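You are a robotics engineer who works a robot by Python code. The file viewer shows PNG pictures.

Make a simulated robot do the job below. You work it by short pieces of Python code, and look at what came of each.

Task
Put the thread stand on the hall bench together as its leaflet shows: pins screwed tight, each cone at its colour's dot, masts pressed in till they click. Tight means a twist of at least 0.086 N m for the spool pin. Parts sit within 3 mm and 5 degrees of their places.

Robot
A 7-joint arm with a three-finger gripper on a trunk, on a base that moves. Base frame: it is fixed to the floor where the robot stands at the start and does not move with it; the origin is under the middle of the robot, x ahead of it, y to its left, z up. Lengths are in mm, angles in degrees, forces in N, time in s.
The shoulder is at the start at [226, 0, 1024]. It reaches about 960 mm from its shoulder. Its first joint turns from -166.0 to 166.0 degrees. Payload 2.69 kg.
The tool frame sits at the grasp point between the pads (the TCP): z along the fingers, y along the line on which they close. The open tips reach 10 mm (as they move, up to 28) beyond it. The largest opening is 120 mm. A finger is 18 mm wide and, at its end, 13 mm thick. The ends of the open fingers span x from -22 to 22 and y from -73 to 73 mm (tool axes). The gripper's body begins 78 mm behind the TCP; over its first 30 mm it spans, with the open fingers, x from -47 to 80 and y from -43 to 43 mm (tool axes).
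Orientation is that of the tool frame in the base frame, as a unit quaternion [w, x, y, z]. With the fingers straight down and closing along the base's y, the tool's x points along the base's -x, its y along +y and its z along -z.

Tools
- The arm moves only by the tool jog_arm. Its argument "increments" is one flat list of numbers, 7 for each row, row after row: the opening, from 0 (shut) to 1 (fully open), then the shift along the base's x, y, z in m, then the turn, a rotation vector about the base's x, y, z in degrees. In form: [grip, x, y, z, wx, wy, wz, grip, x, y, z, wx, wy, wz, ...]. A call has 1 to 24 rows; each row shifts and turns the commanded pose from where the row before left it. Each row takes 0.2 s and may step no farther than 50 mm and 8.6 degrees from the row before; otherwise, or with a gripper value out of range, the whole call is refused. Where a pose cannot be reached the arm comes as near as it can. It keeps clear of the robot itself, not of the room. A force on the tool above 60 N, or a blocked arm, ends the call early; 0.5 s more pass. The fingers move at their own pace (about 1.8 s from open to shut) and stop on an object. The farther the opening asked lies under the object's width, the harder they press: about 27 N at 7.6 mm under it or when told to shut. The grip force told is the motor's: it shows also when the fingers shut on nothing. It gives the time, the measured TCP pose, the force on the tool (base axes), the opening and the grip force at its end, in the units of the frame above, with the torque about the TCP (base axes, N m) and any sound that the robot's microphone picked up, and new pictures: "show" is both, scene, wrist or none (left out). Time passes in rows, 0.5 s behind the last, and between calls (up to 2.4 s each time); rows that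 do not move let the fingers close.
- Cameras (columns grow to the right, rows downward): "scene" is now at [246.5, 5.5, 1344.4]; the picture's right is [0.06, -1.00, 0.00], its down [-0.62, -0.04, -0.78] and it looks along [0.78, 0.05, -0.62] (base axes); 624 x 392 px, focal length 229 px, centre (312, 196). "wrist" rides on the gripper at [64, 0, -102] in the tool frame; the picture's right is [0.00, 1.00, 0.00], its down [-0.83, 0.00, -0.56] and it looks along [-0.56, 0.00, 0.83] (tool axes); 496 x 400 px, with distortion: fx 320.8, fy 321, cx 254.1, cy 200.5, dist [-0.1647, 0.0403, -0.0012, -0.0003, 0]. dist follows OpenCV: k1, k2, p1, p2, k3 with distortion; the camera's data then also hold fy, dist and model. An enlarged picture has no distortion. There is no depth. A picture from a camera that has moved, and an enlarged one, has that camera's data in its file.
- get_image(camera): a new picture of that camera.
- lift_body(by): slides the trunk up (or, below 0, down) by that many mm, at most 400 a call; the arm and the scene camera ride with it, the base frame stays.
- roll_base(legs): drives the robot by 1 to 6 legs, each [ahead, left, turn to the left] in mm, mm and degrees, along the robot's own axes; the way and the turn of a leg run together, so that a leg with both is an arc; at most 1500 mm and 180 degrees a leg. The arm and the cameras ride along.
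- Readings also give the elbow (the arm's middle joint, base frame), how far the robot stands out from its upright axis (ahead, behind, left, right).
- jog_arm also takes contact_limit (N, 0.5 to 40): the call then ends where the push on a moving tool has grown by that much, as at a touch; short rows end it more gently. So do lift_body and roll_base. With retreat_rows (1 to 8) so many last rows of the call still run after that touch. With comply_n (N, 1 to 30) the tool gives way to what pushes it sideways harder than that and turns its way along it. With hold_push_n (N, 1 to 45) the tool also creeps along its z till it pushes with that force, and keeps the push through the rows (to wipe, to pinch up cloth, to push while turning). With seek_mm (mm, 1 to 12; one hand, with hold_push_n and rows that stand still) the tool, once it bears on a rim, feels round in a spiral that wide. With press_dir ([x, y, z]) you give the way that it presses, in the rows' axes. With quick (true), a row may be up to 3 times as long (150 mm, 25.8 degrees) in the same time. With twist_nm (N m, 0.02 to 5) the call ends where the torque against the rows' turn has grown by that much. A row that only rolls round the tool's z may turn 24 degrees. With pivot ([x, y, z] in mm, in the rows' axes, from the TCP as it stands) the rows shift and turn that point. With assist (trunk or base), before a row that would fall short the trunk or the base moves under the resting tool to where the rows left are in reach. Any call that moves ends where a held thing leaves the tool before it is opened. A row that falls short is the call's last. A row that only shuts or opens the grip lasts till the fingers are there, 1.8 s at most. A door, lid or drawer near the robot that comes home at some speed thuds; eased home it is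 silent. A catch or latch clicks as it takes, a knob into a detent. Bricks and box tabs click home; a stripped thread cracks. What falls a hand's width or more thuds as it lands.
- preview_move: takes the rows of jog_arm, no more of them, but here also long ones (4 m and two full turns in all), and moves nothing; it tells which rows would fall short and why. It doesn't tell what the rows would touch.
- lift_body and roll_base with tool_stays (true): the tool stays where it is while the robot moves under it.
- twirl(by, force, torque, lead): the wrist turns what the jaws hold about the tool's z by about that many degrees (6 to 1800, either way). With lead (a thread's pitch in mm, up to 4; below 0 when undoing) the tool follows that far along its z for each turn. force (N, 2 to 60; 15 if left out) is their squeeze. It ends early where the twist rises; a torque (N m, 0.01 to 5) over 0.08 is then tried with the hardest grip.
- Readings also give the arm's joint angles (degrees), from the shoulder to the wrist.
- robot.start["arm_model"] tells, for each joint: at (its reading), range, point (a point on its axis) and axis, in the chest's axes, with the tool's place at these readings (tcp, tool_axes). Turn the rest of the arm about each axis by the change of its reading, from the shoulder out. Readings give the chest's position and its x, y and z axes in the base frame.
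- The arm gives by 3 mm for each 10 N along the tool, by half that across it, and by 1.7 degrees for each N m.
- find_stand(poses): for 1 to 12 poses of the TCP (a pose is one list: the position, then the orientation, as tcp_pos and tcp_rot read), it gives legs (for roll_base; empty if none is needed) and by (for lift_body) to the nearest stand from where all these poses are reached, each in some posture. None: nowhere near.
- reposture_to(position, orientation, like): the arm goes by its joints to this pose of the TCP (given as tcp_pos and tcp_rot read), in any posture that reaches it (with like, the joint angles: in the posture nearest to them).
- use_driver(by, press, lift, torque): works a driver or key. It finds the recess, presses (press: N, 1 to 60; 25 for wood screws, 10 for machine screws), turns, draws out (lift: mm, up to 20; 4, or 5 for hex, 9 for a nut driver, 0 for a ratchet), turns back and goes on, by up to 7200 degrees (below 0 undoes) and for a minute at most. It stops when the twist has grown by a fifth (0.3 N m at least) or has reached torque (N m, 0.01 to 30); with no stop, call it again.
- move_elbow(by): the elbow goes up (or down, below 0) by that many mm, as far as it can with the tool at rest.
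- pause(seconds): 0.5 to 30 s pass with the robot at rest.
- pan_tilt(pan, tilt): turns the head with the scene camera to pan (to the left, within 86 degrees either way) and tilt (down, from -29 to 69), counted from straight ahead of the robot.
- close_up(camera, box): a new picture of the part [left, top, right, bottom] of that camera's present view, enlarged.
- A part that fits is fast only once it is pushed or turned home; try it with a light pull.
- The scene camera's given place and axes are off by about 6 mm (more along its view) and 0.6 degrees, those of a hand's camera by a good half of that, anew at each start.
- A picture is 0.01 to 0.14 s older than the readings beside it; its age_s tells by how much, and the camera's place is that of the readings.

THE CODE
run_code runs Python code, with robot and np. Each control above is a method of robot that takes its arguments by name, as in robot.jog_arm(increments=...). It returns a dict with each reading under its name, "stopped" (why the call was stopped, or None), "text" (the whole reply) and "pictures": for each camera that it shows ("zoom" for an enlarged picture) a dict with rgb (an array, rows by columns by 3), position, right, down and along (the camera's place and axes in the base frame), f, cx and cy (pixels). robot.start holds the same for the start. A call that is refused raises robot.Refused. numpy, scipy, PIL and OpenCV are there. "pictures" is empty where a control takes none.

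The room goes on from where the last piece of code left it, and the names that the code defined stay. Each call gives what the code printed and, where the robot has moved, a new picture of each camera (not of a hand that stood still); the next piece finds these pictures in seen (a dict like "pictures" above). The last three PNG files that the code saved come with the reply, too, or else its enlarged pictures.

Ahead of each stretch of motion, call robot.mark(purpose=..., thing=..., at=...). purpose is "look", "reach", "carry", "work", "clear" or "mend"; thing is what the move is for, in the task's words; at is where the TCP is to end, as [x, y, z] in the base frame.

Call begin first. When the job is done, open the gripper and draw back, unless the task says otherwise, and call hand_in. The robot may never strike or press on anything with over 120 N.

Request:
begin()

```text
The code runs in /workdir/runs/start0.
clock: 0.0
tcp_pos: [364.4, 407.8, 1048.7]
tcp_rot: [-0.001, -0.001, 1.0, 0.0]
force: [-0.4, -0.3, 0.1]
moment: [0.01, -0.02, -0.01]
opening: 119.9
finger_force: 0.0
joint angles: [-13.2, 113.8, -68.1, 103.1, -61.0, 103.9, -55.5]
elbow: [533.5, 103.2, 1178.8]
trunk travel left (down, up): [-601.0, 12.0]
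robot x, y, heading: [0.2, -0.1, -0.1]
stands out: [609.0, 306.0, 489.0, 306.0]
chest position: [126.9, -0.8, 1024.2]
chest axes: [[1.0, 0.0, 0.0], [0.0, 1.0, 0.0], [0.0, 0.0, 1.0]]
head pan, tilt: [3.5, 38.4]
at 0 s; pictures: scene, wrist
```

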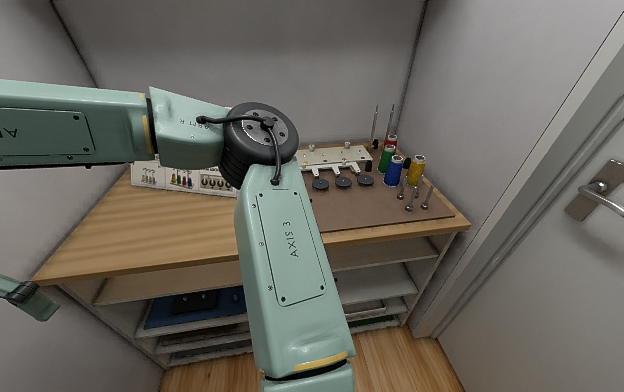

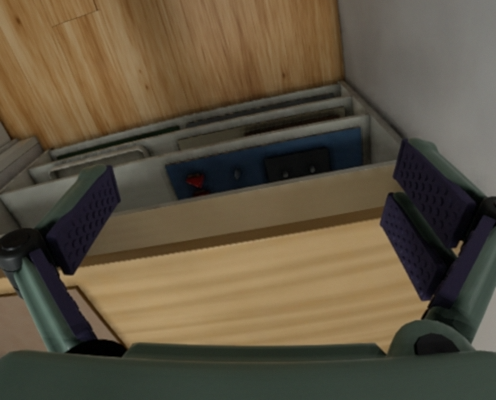

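```python
print(robot.start.keys())
print(robot.start['arm_model'])
for k,v in robot.start['pictures'].items():
    print(k,{a:b for a,b in v.items() if a!='rgb'})
from PIL import Image
def save(p,name): Image.fromarray(np.asarray(p['rgb']).astype(np.uint8)).save(name)
z=robot.close_up(camera='scene',box=[290,95,470,235]); save(z['pictures']['zoom'],'a.png'); print(z['text'])
z2=robot.close_up(camera='scene',box=[125,140,245,210]); save(z2['pictures']['zoom'],'b.png')
print({a:b for a,b in z['pictures']['zoom'].items() if a!='rgb'}, z['pictures']['zoom']['rgb'].shape)
```

```text
dict_keys(['stopped', 'text', 'clock', 'tcp_pos', 'tcp_rot', 'force', 'moment', 'opening', 'finger_force', 'joint angles', 'elbow', 'trunk travel left (down, up)', 'robot x, y, heading', 'stands out', 'chest position', 'chest axes', 'head pan, tilt', 'pictures', 'arm_model'])
{'at': [-13.15, 113.81, -68.13, 103.07, -61.02, 103.89, -55.5], 'range': [[-164.0, 164.0], [-66.0, 124.0], [-147.0, 147.0], [2.0, 147.0], [-164.0, 164.0], [-115.0, 115.0], [-172.0, 172.0]], 'point': [[100.0, 0.0, 100.0], [100.0, 0.0, 0.0], [196.2, 22.5, 43.6], [408.1, 105.6, 157.4], [372.5, 211.9, 201.7], [237.9, 407.7, 260.6], [237.9, 407.7, 190.6]], 'axis': [[0.0, 0.0, -1.0], [0.2275, -0.9738, 0.0], [0.8909, 0.2082, 0.4037], [-0.28, -0.448, 0.849], [-0.5498, 0.7999, 0.2407], [-0.8241, -0.5664, -0.0001], [-0.0003, 0.0007, -1.0]], 'slides': [False, False, False, False, False, False, False], 'tcp': [237.9, 407.8, 25.2], 'tool_axes': [[-1.0, -0.0001, 0.0003], [-0.0001, 1.0, 0.0007], [-0.0003, 0.0007, -1.0]]}
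scene {'position': array([ 246.5,    5.5, 1344.4]), 'right': array([ 0.0604, -0.9982,  0.    ]), 'down': array([-0.6205, -0.0376, -0.7833]), 'along': array([ 0.7819,  0.0473, -0.6216]), 'f': 228.7, 'cx': 312.0, 'cy': 196.0, 'age_s': 0.031}
wrist {'position': array([ 299.3,  408.8, 1151.5]), 'right': array([-4.2e-03,  1.0e+00,  5.0e-04]), 'down': array([0.831 , 0.0032, 0.5563]), 'along': array([ 0.5563,  0.0027, -0.831 ]), 'f': 320.8, 'cx': 254.1, 'cy': 200.5, 'fy': 321.0, 'dist': array([-0.1647,  0.0403, -0.0012, -0.0003,  0.    ]), 'model': 'radial', 'age_s': 0.032}
2.80 times; it has an f, cx and cy of its own
{'position': array([ 246.5,    5.5, 1344.4]), 'right': array([ 0.0604, -0.9982,  0.    ]), 'down': array([-0.6205, -0.0376, -0.7833]), 'along': array([ 0.7819,  0.0473, -0.6216]), 'f': 640.3, 'cx': 121.6, 'cy': 282.8, 'age_s': 0.031} (392, 624, 3)
at 0 s; pictures: a.png, b.png
```

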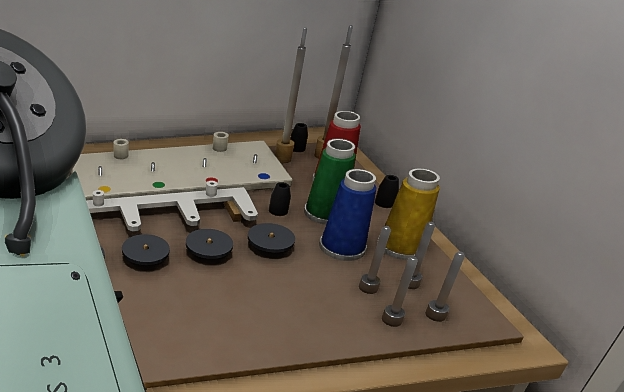

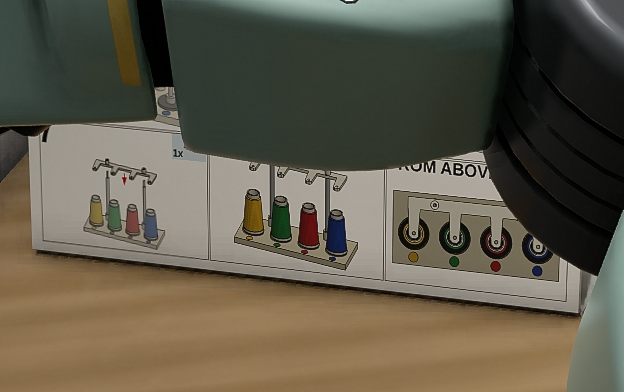

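```python
import cv2
from scipy.spatial.transform import Rotation as Rot
def ray(p,u,v):
    if 'dist' in p and p.get('dist') is not None:
        K=np.array([[p['f'],0,p['cx']],[0,p.get('fy',p['f']),p['cy']],[0,0,1.]])
        x,y=cv2.undistortPoints(np.array([[[u,v]]],float),K,np.array(p['dist'],float)).ravel()
    else:
        x=(u-p['cx'])/p['f']; y=(v-p['cy'])/p['f']
    d=np.array(p['along'])+x*np.array(p['right'])+y*np.array(p['down'])
    return np.array(p['position'],float), d/np.linalg.norm(d)
def onz(p,u,v,z):
    o,d=ray(p,u,v); return o+d*(z-o[2])/d[2]
def tri(obs):
    A=np.zeros((3,3));b=np.zeros(3);rs=[]
    for p,u,v in obs:
        o,d=ray(p,u,v);M=np.eye(3)-np.outer(d,d);A+=M;b+=M@o;rs.append((o,M))
    X=np.linalg.solve(A,b)
    return X,[float(np.linalg.norm(M@(X-o))) for o,M in rs]
def proj(p,X):
    X=np.atleast_2d(np.array(X,float))-p['position']
    c=np.stack([X@p['right'],X@p['down'],X@p['along']],1)
    x=c[:,0]/c[:,2];y=c[:,1]/c[:,2]
    if 'dist' in p and p.get('dist') is not None:
        k1,k2,p1,p2,k3=p['dist'];r2=x*x+y*y;s=1+k1*r2+k2*r2**2+k3*r2**3
        x,y=x*s+2*p1*x*y+p2*(r2+2*x*x), y*s+p1*(r2+2*y*y)+2*p2*x*y
    return np.stack([p['cx']+p['f']*x,p['cy']+p.get('fy',p['f'])*y],1).squeeze()
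np.set_printoptions(precision=2,suppress=True,linewidth=160)
S0=robot.start['pictures']['scene'];W0=robot.start['pictures']['wrist']
for z in [650,700,750,800,850]:
    print(z,'scene edge',onz(S0,33,280,z),onz(S0,471,224,z),' wrist edge',onz(W0,85,266,z),onz(W0,380,219,z))
print(onz(S0,160,366,0),onz(S0,405,322,0))
z=robot.close_up(camera='scene',box=[290,130,390,200]); save(z['pictures']['zoom'],'a.png')
z=robot.close_up(camera='scene',box=[350,95,450,160]); save(z['pictures']['zoom'],'b.png')
z=robot.close_up(camera='scene',box=[365,150,465,220]); save(z['pictures']['zoom'],'c.png')
```

```text
650 scene edge [613.3  961.02 650.  ] [ 970.34 -624.82  650.  ]  wrist edge [819.97  18.34 650.  ] [678.99 664.12 650.  ]
700 scene edge [586.88 892.22 700.  ] [ 918.22 -579.43  700.  ]  wrist edge [768.06  57.27 700.  ] [641.13 638.66 700.  ]
750 scene edge [560.47 823.42 750.  ] [ 866.1  -534.05  750.  ]  wrist edge [716.14  96.2  750.  ] [603.28 613.21 750.  ]
800 scene edge [534.06 754.62 800.  ] [ 813.98 -488.66  800.  ]  wrist edge [664.23 135.13 800.  ] [565.42 587.75 800.  ]
850 scene edge [507.65 685.81 850.  ] [ 761.86 -443.27  850.  ]  wrist edge [612.32 174.06 850.  ] [527.57 562.3  850.  ]
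[559.77 767.99   0.  ] [ 839.59 -478.73    0.  ]
at 0 s; pictures: a.png, b.png, c.png
```

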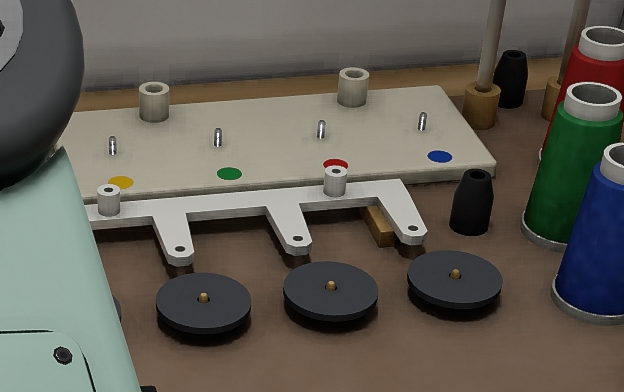

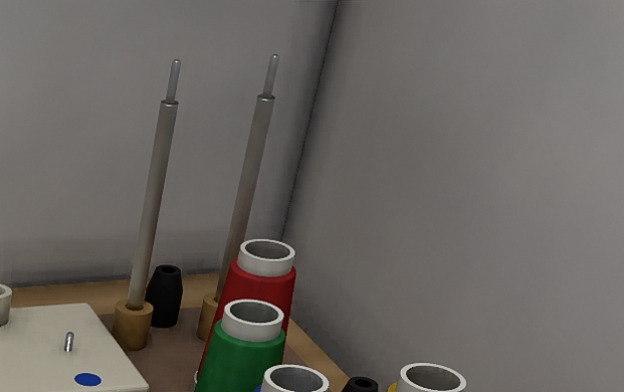

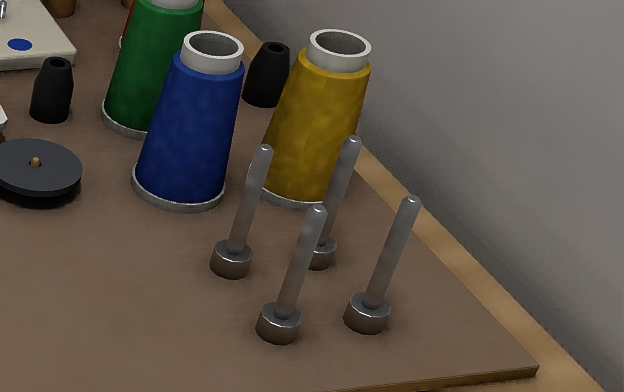

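```python
PICS={}
def zoom(cam,box,name=None,tag=None):
    r=robot.close_up(camera=cam,box=[float(b) for b in box]);p=r['pictures']['zoom']
    if name: save(p,name+'.png')
    if tag: PICS[tag]=p
    return p
PICS['S0']=S0;PICS['W0']=W0
zoom('scene',[290,130,394,195],tag='s0a');zoom('scene',[350,95,454,160],tag='s0b');zoom('scene',[365,150,469,215],tag='s0c');zoom('scene',[375,175,479,240],tag='s0d')
th=np.radians(12.7);U=np.array([np.cos(th),np.sin(th),0]);V=np.array([-np.sin(th),np.cos(th),0])
pts={'stud4':(357.7,151,787),'stud1':(308,155,787),'pinFR':(424,208,775),'pinFL':(409,210,775),'pinBL':(402,194,775),'disc4':(363,183,775),'disc2':(322,186,775),'mastR':(385,149,775),'mastL':(371,150,775),'yellow':(413,182,775),'matFR':(451,209,775),'benchFR':(471,224,770),'leafL':(131,185,770),'leafR':(236,196,770),'backcorner':(395,136,770)}
for k,(u,v,z) in pts.items():
    X=onz(S0,u,v,z);print(k,X,'uv',round(X@U),round(X@V))
AM=robot.start['arm_model']
def fk(q):
    R=np.eye(3);t=np.zeros(3);P=[]
    for i in range(7):
        p=np.array(AM['point'][i]);a=np.array(AM['axis'][i]);a=a/np.linalg.norm(a)
        P.append(R@p+t)
        Ri=Rot.from_rotvec(a*np.radians(q[i]-AM['at'][i])).as_matrix()
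        t=R@(p-Ri@p)+t;R=R@Ri
    return R@np.array(AM['tcp'])+t, R@np.array(AM['tool_axes']).T, np.array(P)
print(fk([0,90,0,0,0,0,0]))
print(fk([0,0,0,0,0,0,0]))
zoom('scene',[520,130,624,250],'a')
zoom('scene',[125,140,185,200],'b')
zoom('scene',[180,150,250,200],'c')
```

```text
stud4 [1338.78 -167.12  787.  ] uv 1269 -457
stud1 [1279.9    88.33  787.  ] uv 1268 -195
pinFR [ 915.76 -375.57  775.  ] uv 811 -568
pinFL [ 900.93 -316.28  775.  ] uv 809 -507
pinBL [ 997.76 -314.23  775.  ] uv 904 -526
disc4 [1066.09 -165.36  775.  ] uv 1004 -396
disc2 [1033.37   10.64  775.  ] uv 1010 -217
mastR [1394.51 -320.34  775.  ] uv 1290 -619
mastL [1378.17 -243.16  775.  ] uv 1291 -540
yellow [1086.79 -382.83  775.  ] uv 976 -612
matFR [ 916.09 -474.49  775.  ] uv 789 -664
benchFR [ 845.26 -515.89  770.  ] uv 711 -689
leafL [997.98 830.93 770.  ] uv 1156 591
leafR [950.48 355.74 770.  ] uv 1005 138
backcorner [1580.85 -415.68  770.  ] uv 1451 -753
(array([1055.46,    0.07,    0.05]), array([[-0., -0.,  1.],
       [-0.,  1.,  0.],
       [-1., -0., -0.]]), array([[100.  ,   0.  , 100.  ],
       [100.  ,   0.  ,   0.  ],
       [207.99,   0.02,   0.  ],
       [460.01,  -0.01,  35.26],
       [575.27,   0.04,  -0.02],
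       [820.06,   0.06,  -0.01],
       [890.06,   0.06,   0.03]]))
(array([ 100.05,    0.08, -955.46]), array([[-1., -0., -0.],
       [-0.,  1.,  0.],
       [ 0.,  0., -1.]]), array([[ 100.  ,    0.  ,  100.  ],
       [ 100.  ,    0.  ,    0.  ],
       [ 100.  ,    0.02, -107.99],
       [ 135.26,   -0.01, -360.01],
       [  99.98,    0.04, -475.27],
       [  99.99,    0.06, -720.06],
       [ 100.03,    0.06, -790.06]]))
at 0 s; pictures: a.png, b.png, c.png
```

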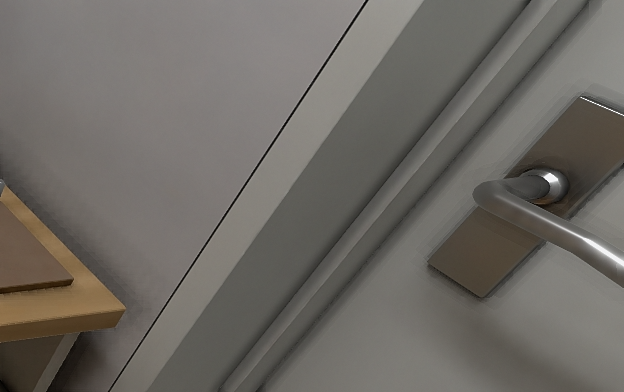

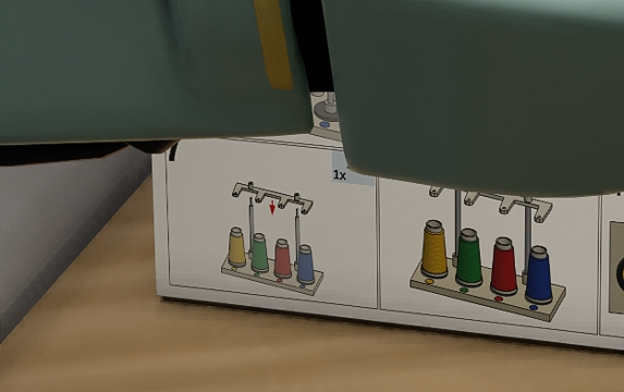

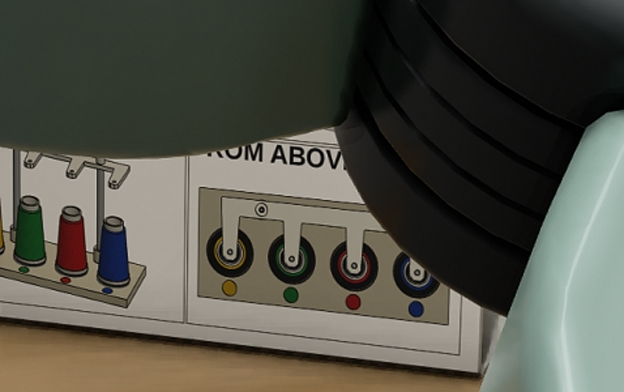

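```python
from scipy.optimize import least_squares
for uv in [(412,336),(436,337),(465,390),(405,322),(352,333),(165,368)]:
    X=onz(S0,*uv,0);print(uv,X,round(X@U),round(X@V))
RG=np.array(AM['range'])
def Rdown(yaw,tilt=0):
    # tool z down, tool x toward -heading(yaw); tilt>0: fingers lean forward along heading
    R0=np.array([[-1,0,0],[0,1,0],[0,0,-1.]])
    return Rot.from_euler('z',yaw,degrees=True).as_matrix()@Rot.from_euler('y',-tilt,degrees=True).as_matrix()@R0
def quat(R):
    x,y,z,w=Rot.from_matrix(R).as_quat();return [float(w),float(x),float(y),float(z)]
def mat(q): return Rot.from_quat([q[1],q[2],q[3],q[0]]).as_matrix()
def ik(p,R,q0,ez=None,chest=np.array([126.9,-0.8,1024.2]),hd=0):
    Rc=Rot.from_euler('z',hd,degrees=True).as_matrix()
    pc=Rc.T@(np.array(p)-chest);Rr=Rc.T@R
    def f(q):
        t,Rt,P=fk(q)
        r=list(t-pc)+list(Rot.from_matrix(Rt@Rr.T).as_rotvec()*300)+list((q-q0)*0.002)
        if ez is not None: r.append((P[3][2]+chest[2]-ez)*0.1)
        return r
    s=least_squares(f,np.clip(q0,RG[:,0]+1,RG[:,1]-1),bounds=(RG[:,0],RG[:,1]))
    t,Rt,P=fk(s.x)
    return s.x,np.linalg.norm(s.fun[:6]),(Rc@P.T).T+chest
q0=np.array([-10,113,68,110,60,100,0.])
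for p,yaw in [([430,-240,1040],0),([430,-240,1040],-30),([450,-200,1040],0),([430,-240,860],0),([880,100,860],0),([880,-150,860],0)]:
    q,e,P=ik(p,Rdown(yaw),q0,ez=1180 if p[2]>1000 else 1120);print(p,yaw,q,round(e,1),P[3])
print(fk([0,90,0,90,0,0,0])[2])
```

```text
(412, 336) [ 769.64 -497.76    0.  ] 641 -655
(436, 337) [ 772.43 -623.9     0.  ] 616 -778
(465, 390) [ 555.88 -676.49    0.  ] 394 -782
(405, 322) [ 839.59 -478.73    0.  ] 714 -652
(352, 333) [ 765.07 -179.14    0.  ] 707 -343
(165, 368) [553.44 739.08   0.  ] 702 599
[430, -240, 1040] 0 [-21.54 112.55  56.95 123.69  52.3  101.91  67.  ] 0.0 [ 540.17   91.07 1180.  ]
[430, -240, 1040] -30 [-21.54 112.55  56.95 123.7   52.3  101.91  97.01] 0.0 [ 540.16   91.1  1179.99]
[450, -200, 1040] 0 [-30.97 112.41  55.21 125.85  50.87 101.8   73.82] 0.0 [ 520.62  141.71 1179.99]
[430, -240, 860] 0 [-21.82 104.62  81.63 138.38  74.09  84.55  63.14] 0.0 [ 562.05   95.86 1120.  ]
[880, 100, 860] 0 [-36.02 107.29 109.41  57.73  64.96  83.72 162.68] 0.0 [ 527.27  176.55 1119.99]
[880, -150, 860] 0 [-12.13 107.54 112.11  53.96  62.76  83.52 143.2 ] 0.0 [ 573.29   40.29 1119.99]
[[100.     0.   100.  ]
 [100.     0.     0.  ]
 [207.99   0.02   0.  ]
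 [460.01  -0.01  35.26]
 [495.29   0.02 150.52]
 [495.28   0.   395.31]
 [495.24  -0.01 465.31]]
at 0 s; pictures: none, as the robot has not moved
```

```python
def show(r,keys=('stopped','clock','tcp_pos','tcp_rot','force','moment','opening','finger_force','joint angles','elbow','robot x, y, heading')):
    print('; '.join(f"{k}={r.get(k)}" for k in keys))
tgt=[410,-255,1040]
q,e,P=ik(tgt,Rdown(0),q0,ez=1180);print(q,e,P[3])
robot.mark(purpose='reach',thing='spool pins',at=tgt)
try:
    r=robot.reposture_to(position=tgt,orientation=quat(Rdown(0)),like=[float(a) for a in q]);print(r['text'])
except robot.Refused as ex: print('refused',ex)
```

```text
[-17.02 112.55  56.89 123.77  52.25 101.91  62.4 ] 7.922634771089038e-05 [ 546.42   66.14 1180.  ]
clock: 4.2
tcp_pos: [411.0, -255.8, 1040.2]
tcp_rot: [-0.002, 0.0, 1.0, 0.0]
force: [-0.3, 0.1, -0.1]
moment: [0.04, -0.01, 0.03]
opening: 119.9
finger_force: 0.0
joint angles: [-16.5, 111.8, 56.9, 123.6, 52.7, 102.4, 62.2]
elbow: [549.0, 65.9, 1180.6]
trunk travel left (down, up): [-601.0, 12.0]
robot x, y, heading: [0.2, -0.1, -0.1]
stands out: [625.0, 306.0, 306.0, 337.0]
chest position: [125.6, -0.4, 1025.3]
chest axes: [[1.0, 0.0, 0.0], [0.0, 1.0, 0.0], [0.0, 0.0, 1.0]]
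head pan, tilt: [3.5, 38.4]
at 4 s; pictures: scene, wrist
```

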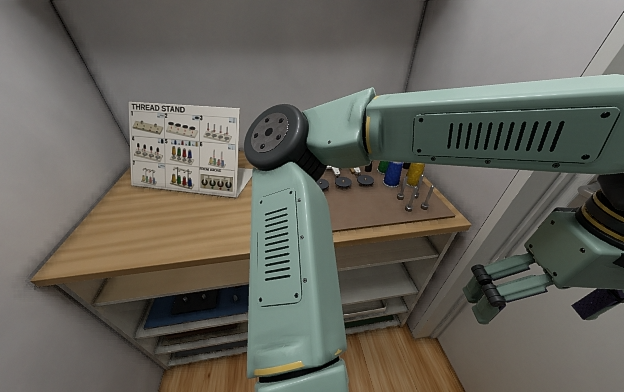

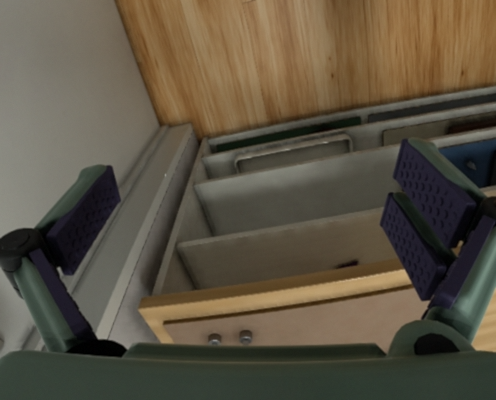

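```python
PICS['S1']=seen['scene'];PICS['W1']=seen['wrist']
def big(p,name,s=2):
    im=Image.fromarray(p['rgb']);im.resize((int(im.width*s),int(im.height*s)),Image.LANCZOS).save(name+'.png')
big(zoom('scene',[126,98,206,146]),'a')
big(zoom('scene',[166,104,246,152]),'b')
big(zoom('scene',[126,130,206,178]),'c')
```

```text
at 4 s; pictures: a.png, b.png, c.png
```

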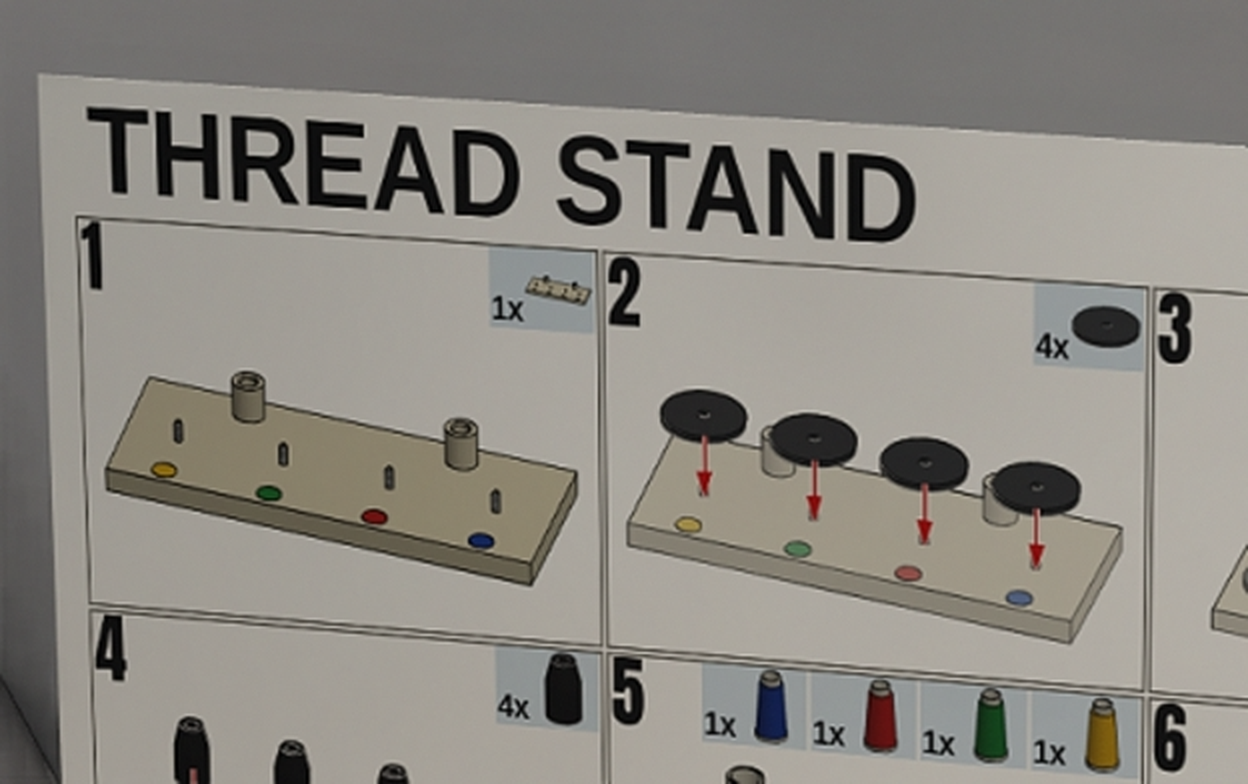

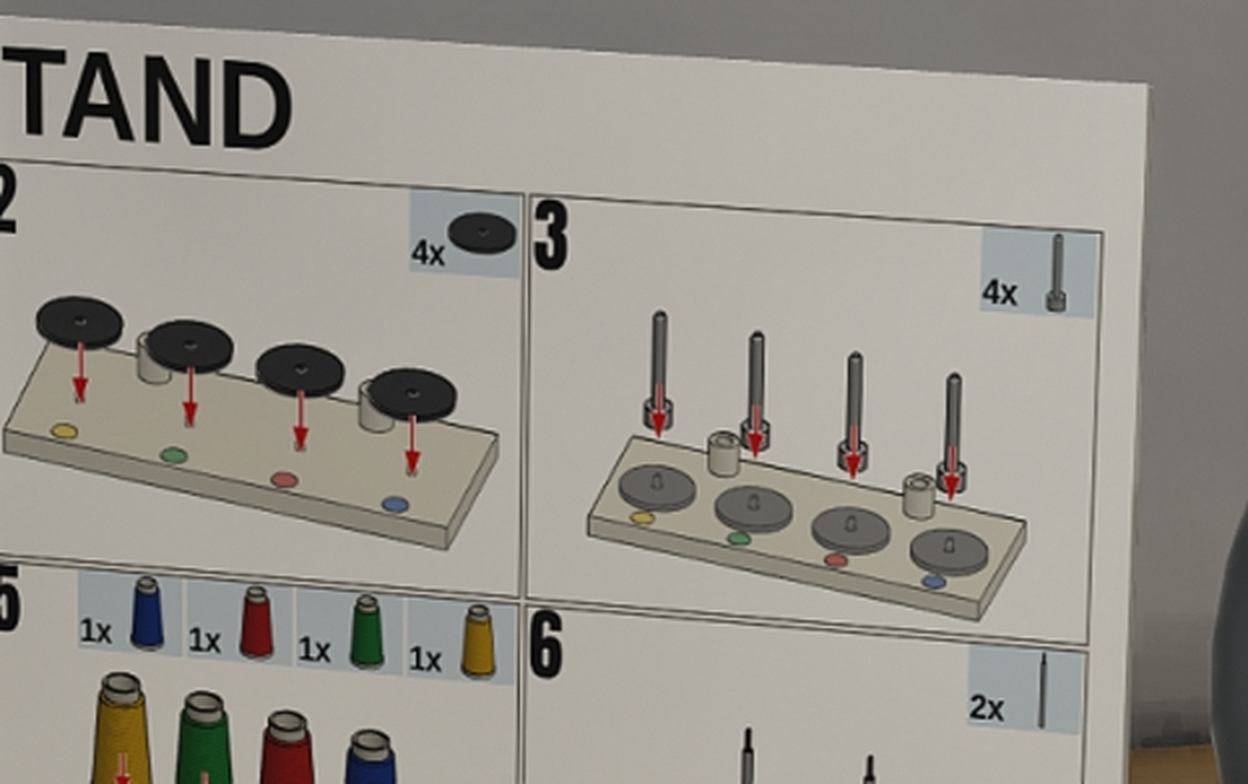

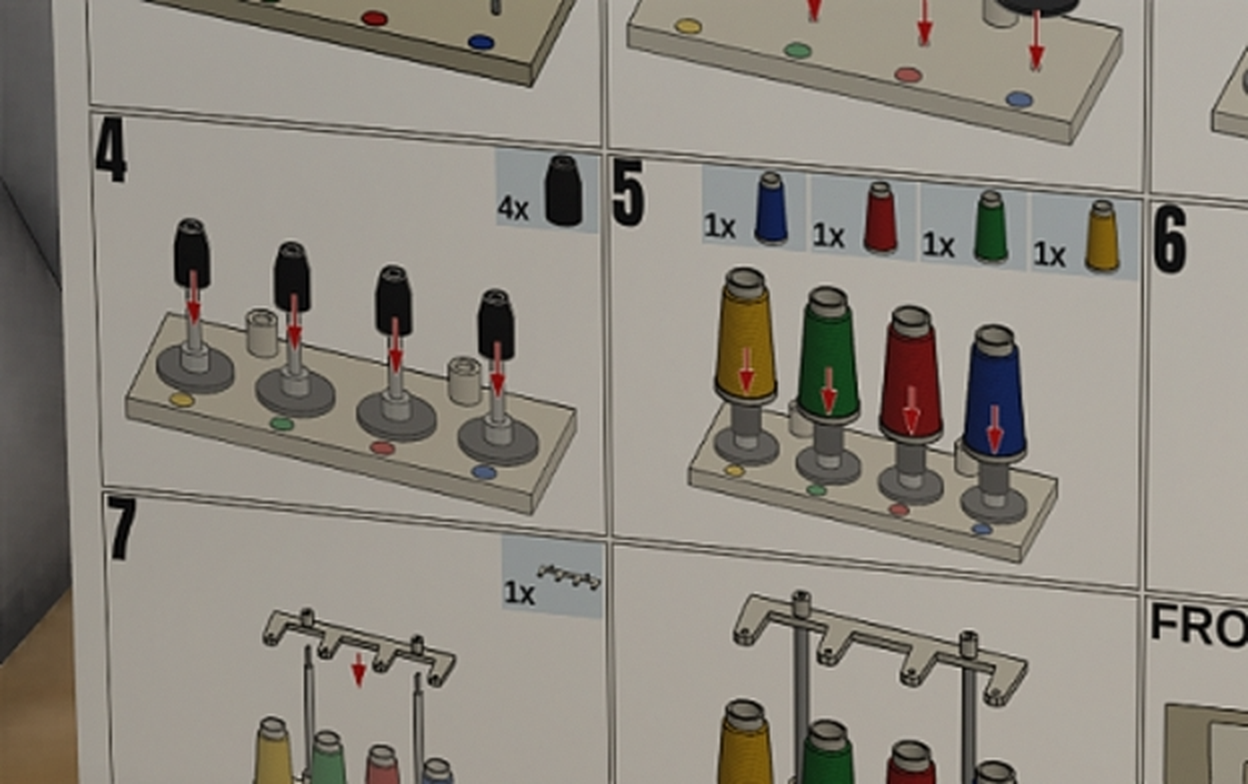

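```python
big(zoom('scene',[166,135,246,183]),'a')
big(zoom('scene',[160,155,244,203]),'b')
big(zoom('wrist',[120,270,280,360],tag='w1a'),'c')
print({a:b for a,b in PICS['w1a'].items() if a!='rgb'})
```

```text
{'position': array([ 345.4, -255.7, 1142.8]), 'right': array([-0.,  1.,  0.]), 'down': array([0.83, 0.  , 0.55]), 'along': array([ 0.55,  0.  , -0.83]), 'f': 927.5, 'cx': 417.5, 'cy': -153.0, 'age_s': 0.018}
at 4 s; pictures: a.png, b.png, c.png
```

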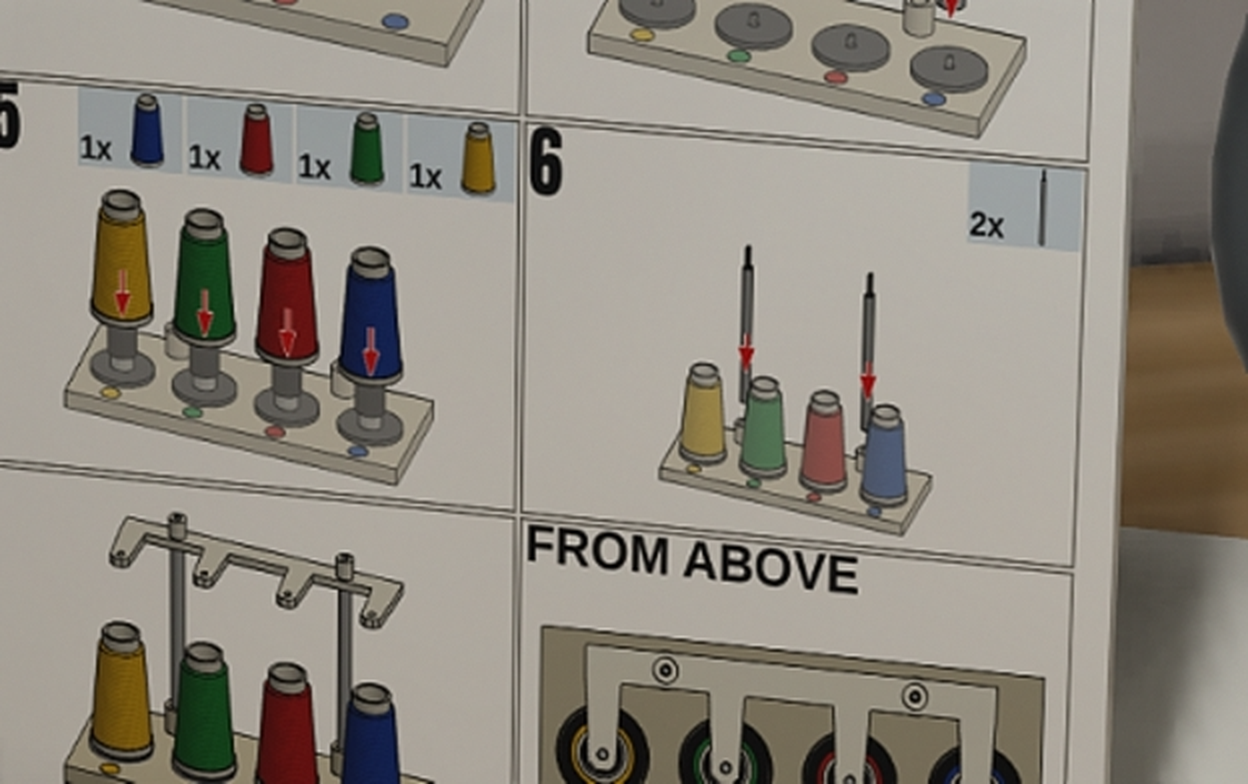

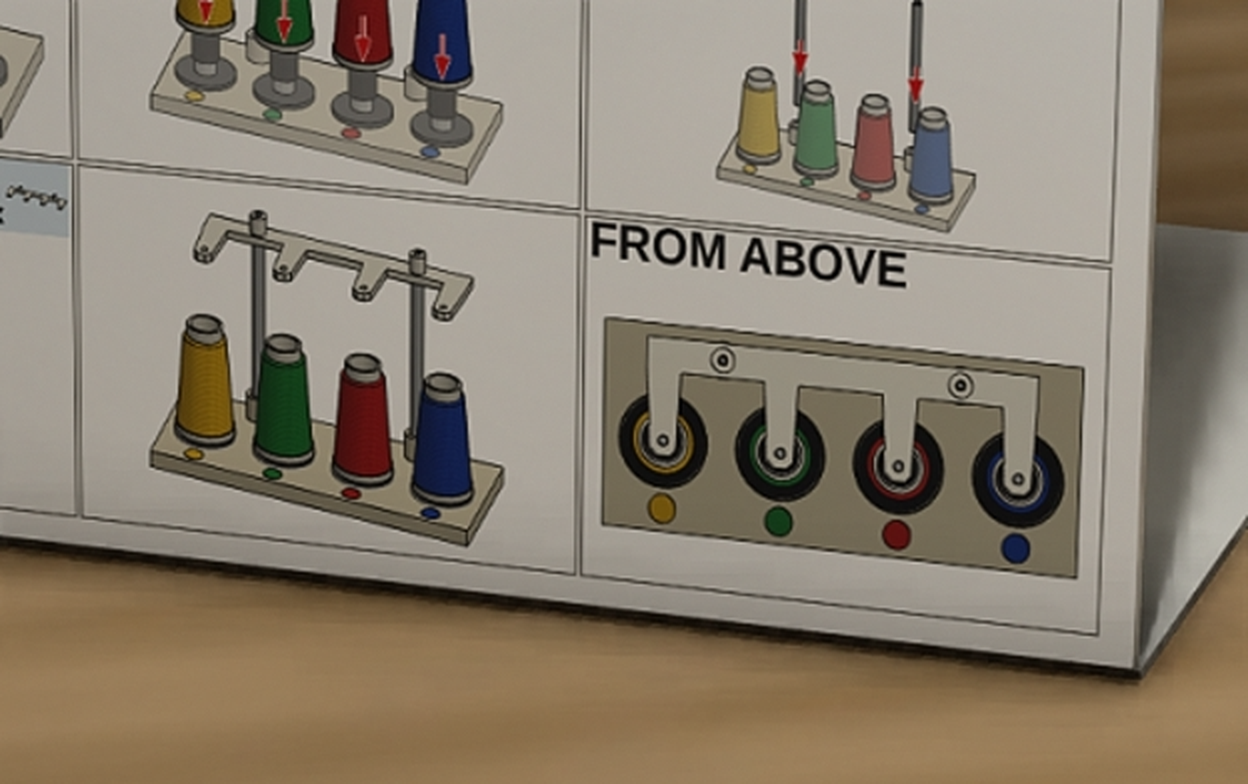

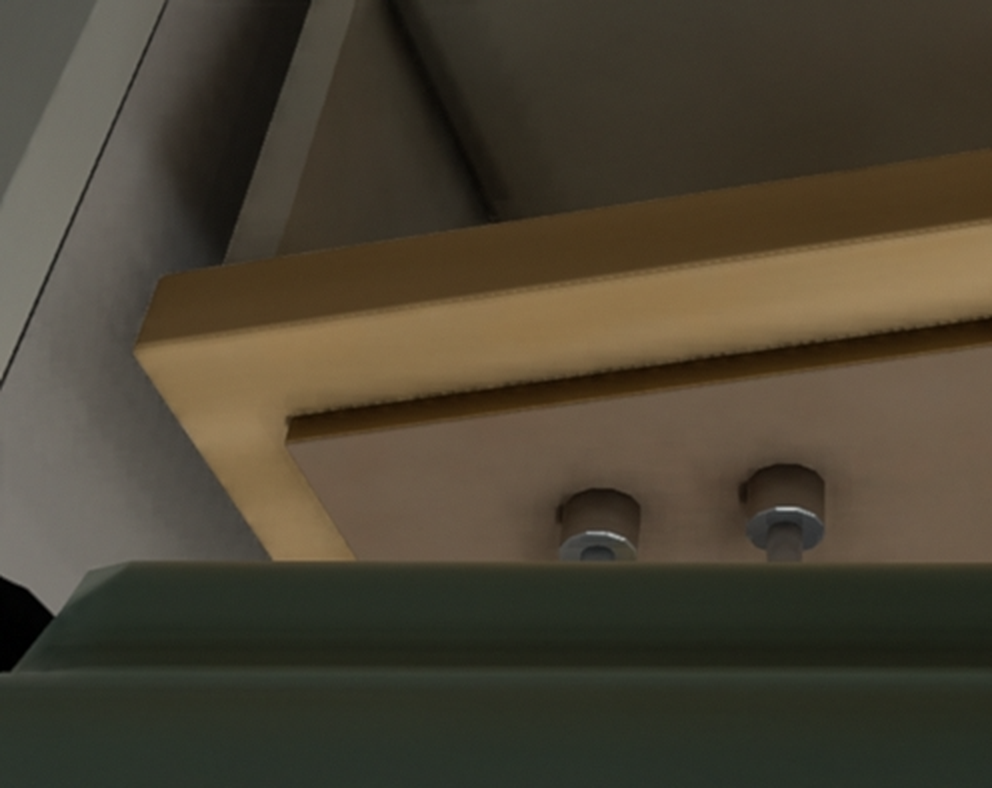

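```python
big(zoom('scene',[385,175,489,240],tag='s1a'),'a')
```

```text
at 4 s; pictures: a.png
```

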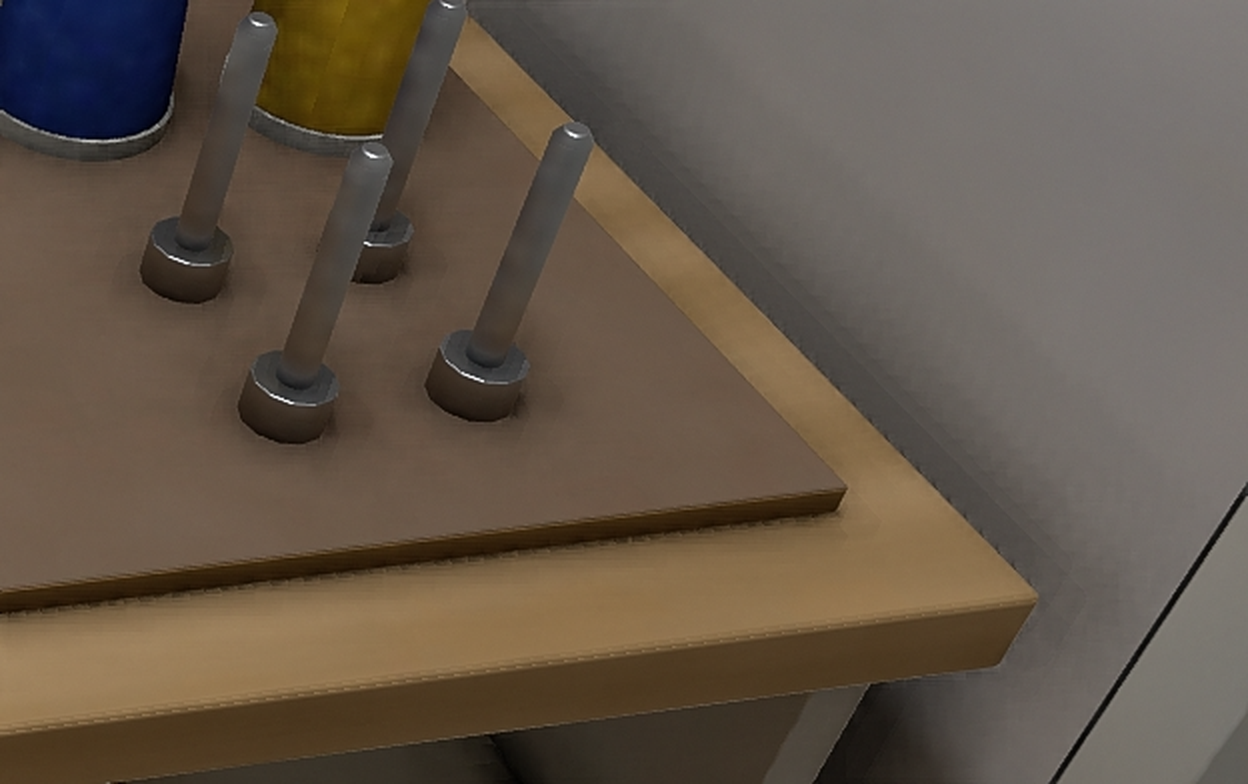

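```python
def uvz(X): X=np.array(X);return np.array([X@U,X@V,X[2]])
s=PICS['s1a'];w=PICS['w1a']
for n,a,b in [('bench',(1038,598),(134,352)),('benchlow',(999,664),(160,277)),('mat',(847,488),(286,443)),('pinFL',(292,378),(786,529)),('pinFR',(483,357),(598,553))]:
    X,e=tri([(s,a[0]/2,a[1]/2),(w,b[0]/2,b[1]/2)]);print(n,X,uvz(X),e)
for n,a,b in [('casing',(412,336),(193,124)),('door',(436,337),(160,126)),('leg',(405,322),(203,139))]:
    X,e=tri([(PICS['S1'],*a),(PICS['W1'],*b)]);print(n,X,uvz(X),e, uvz(onz(PICS['W1'],*b,0)))
for z in (800,810,820):
  print(z,[uvz(onz(s,a/2,b/2,z)) for a,b in [(1038,598),(470,18),(0,727)]],uvz(onz(PICS['S1'],33,280,z)))
```

```text
bench [ 752.41 -437.41  847.04] [ 637.84 -592.12  847.04] [8.166492852518555, 8.16649285251864]
benchlow [ 750.33 -436.53  825.25] [ 636.   -590.81  825.25] [8.055449847340874, 8.05544984734101]
mat [ 785.16 -403.03  851.24] [ 677.34 -565.79  851.24] [8.605432967178983, 8.605432967178865]
pinFL [ 816.38 -270.72  855.31] [ 736.89 -443.58  855.31] [7.828273692385105, 7.828273692385162]
pinFR [ 825.51 -322.61  857.16] [ 734.39 -496.21  857.16] [8.377734795250836, 8.377734795250891]
casing [ 732.45 -464.68   89.04] [ 612.37 -614.34   89.04] [2.609558297177168, 2.6095582971774895] [ 637.44 -638.29    0.  ]
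door [ 735.27 -581.06   92.06] [ 589.54 -728.49   92.06] [1.2970152224695264, 1.2970152224694318] [ 615.13 -763.53    0.  ]
leg [ 764.53 -422.78  155.62] [ 652.88 -580.52  155.62] [6.143519867479439, 6.143519867479681] [ 704.  -619.4   -0. ]
800 [array([ 684.08, -655.84,  800.  ]), array([ 976.43, -656.99,  800.  ]), array([ 685.51, -353.99,  800.  ])] [687.39 619.48 800.  ]
810 [array([ 675.96, -644.7 ,  810.  ]), array([ 962.94, -645.83,  810.  ]), array([ 677.37, -348.39,  810.  ])] [679.21 607.21 810.  ]
820 [array([ 667.85, -633.57,  820.  ]), array([ 949.46, -634.67,  820.  ]), array([ 669.23, -342.79,  820.  ])] [671.03 594.95 820.  ]
at 4 s; pictures: none, as the robot has not moved
```

```python
big(zoom('scene',[340,275,460,350],tag='s1b'),'a')
big(zoom('wrist',[140,100,270,205],tag='w1b'),'b')
big(zoom('wrist',[330,70,496,204],tag='w1c'),'c')
```

```text
at 4 s; pictures: a.png, b.png, c.png
```

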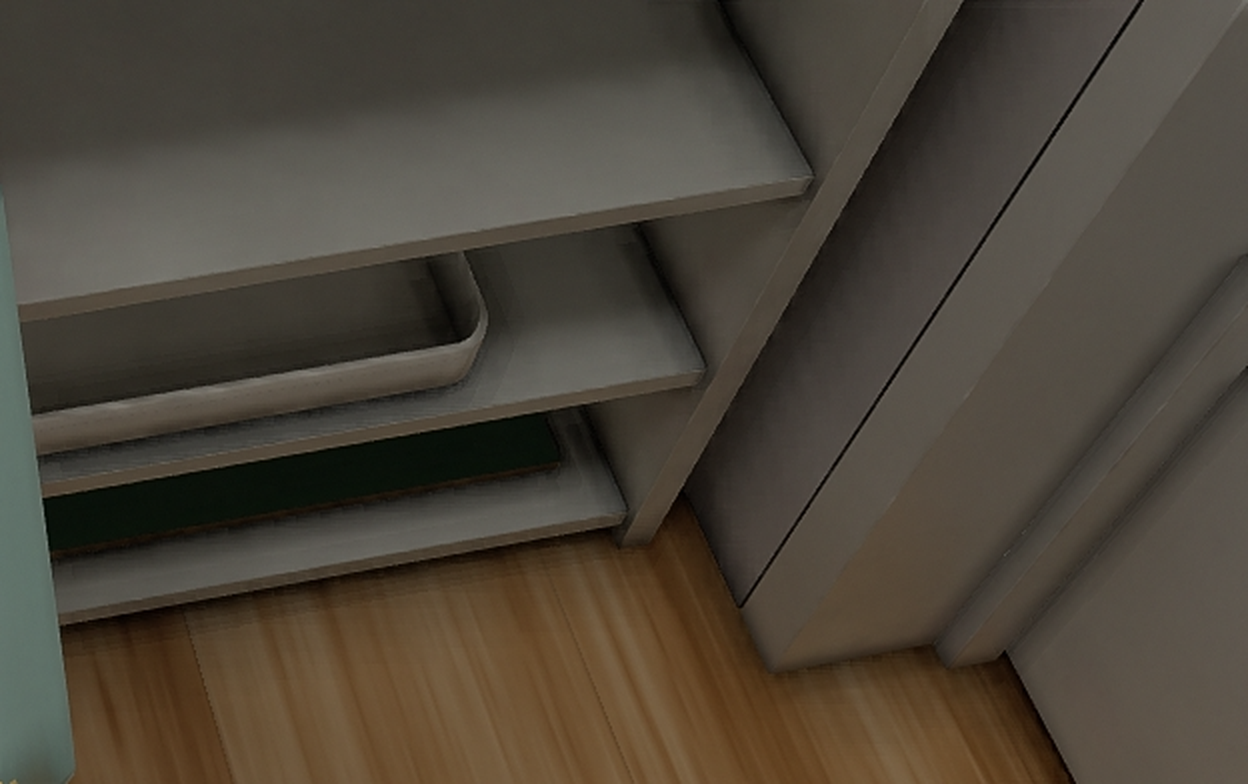

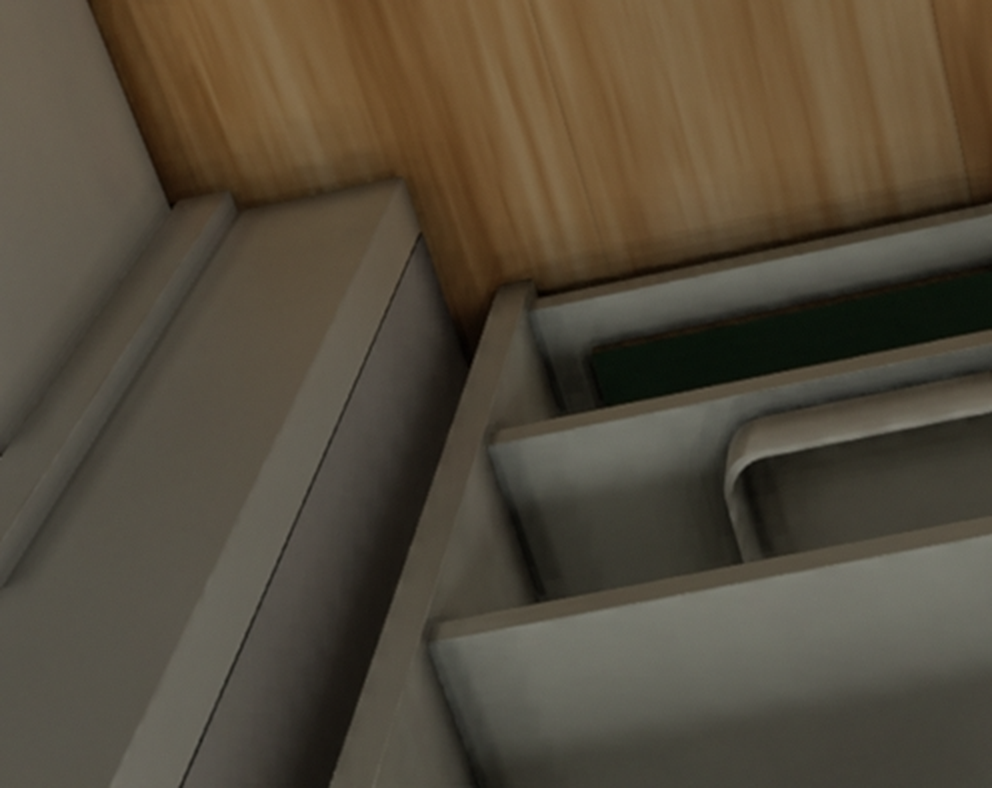

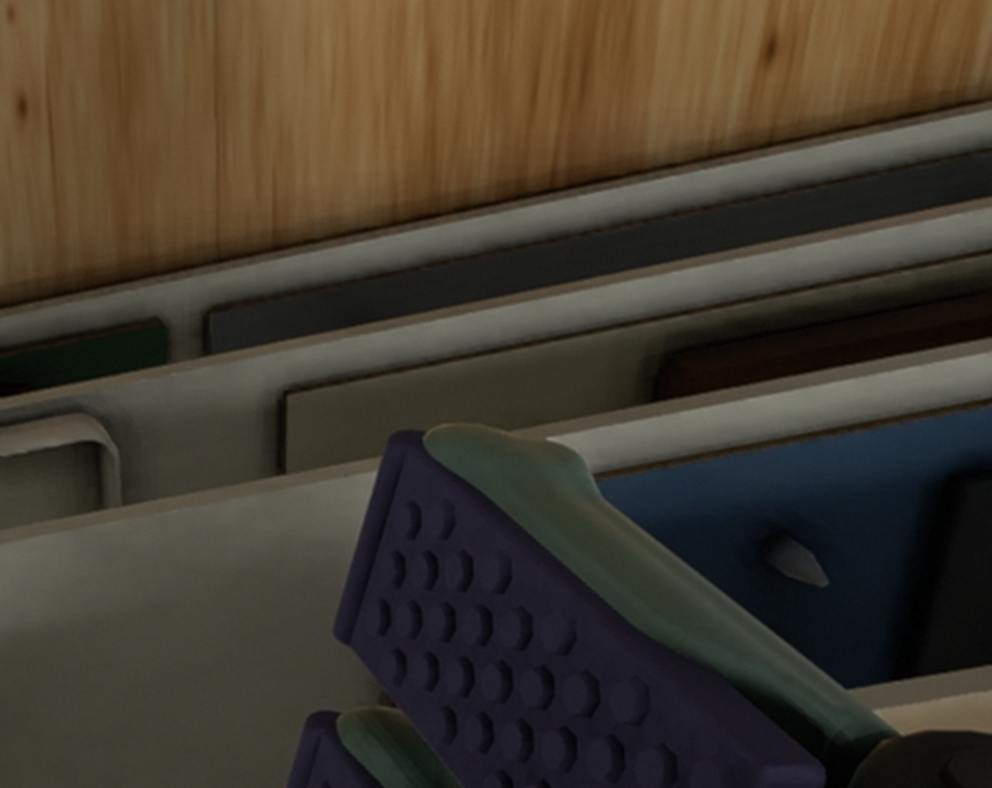

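```python
big(zoom('scene',[120,285,260,375],tag='s1c'),'a')
big(W0,'b',2.5)
big(zoom('scene',[20,250,124,315],tag='s1d'),'c')
```

```text
at 4 s; pictures: a.png, b.png, c.png
```

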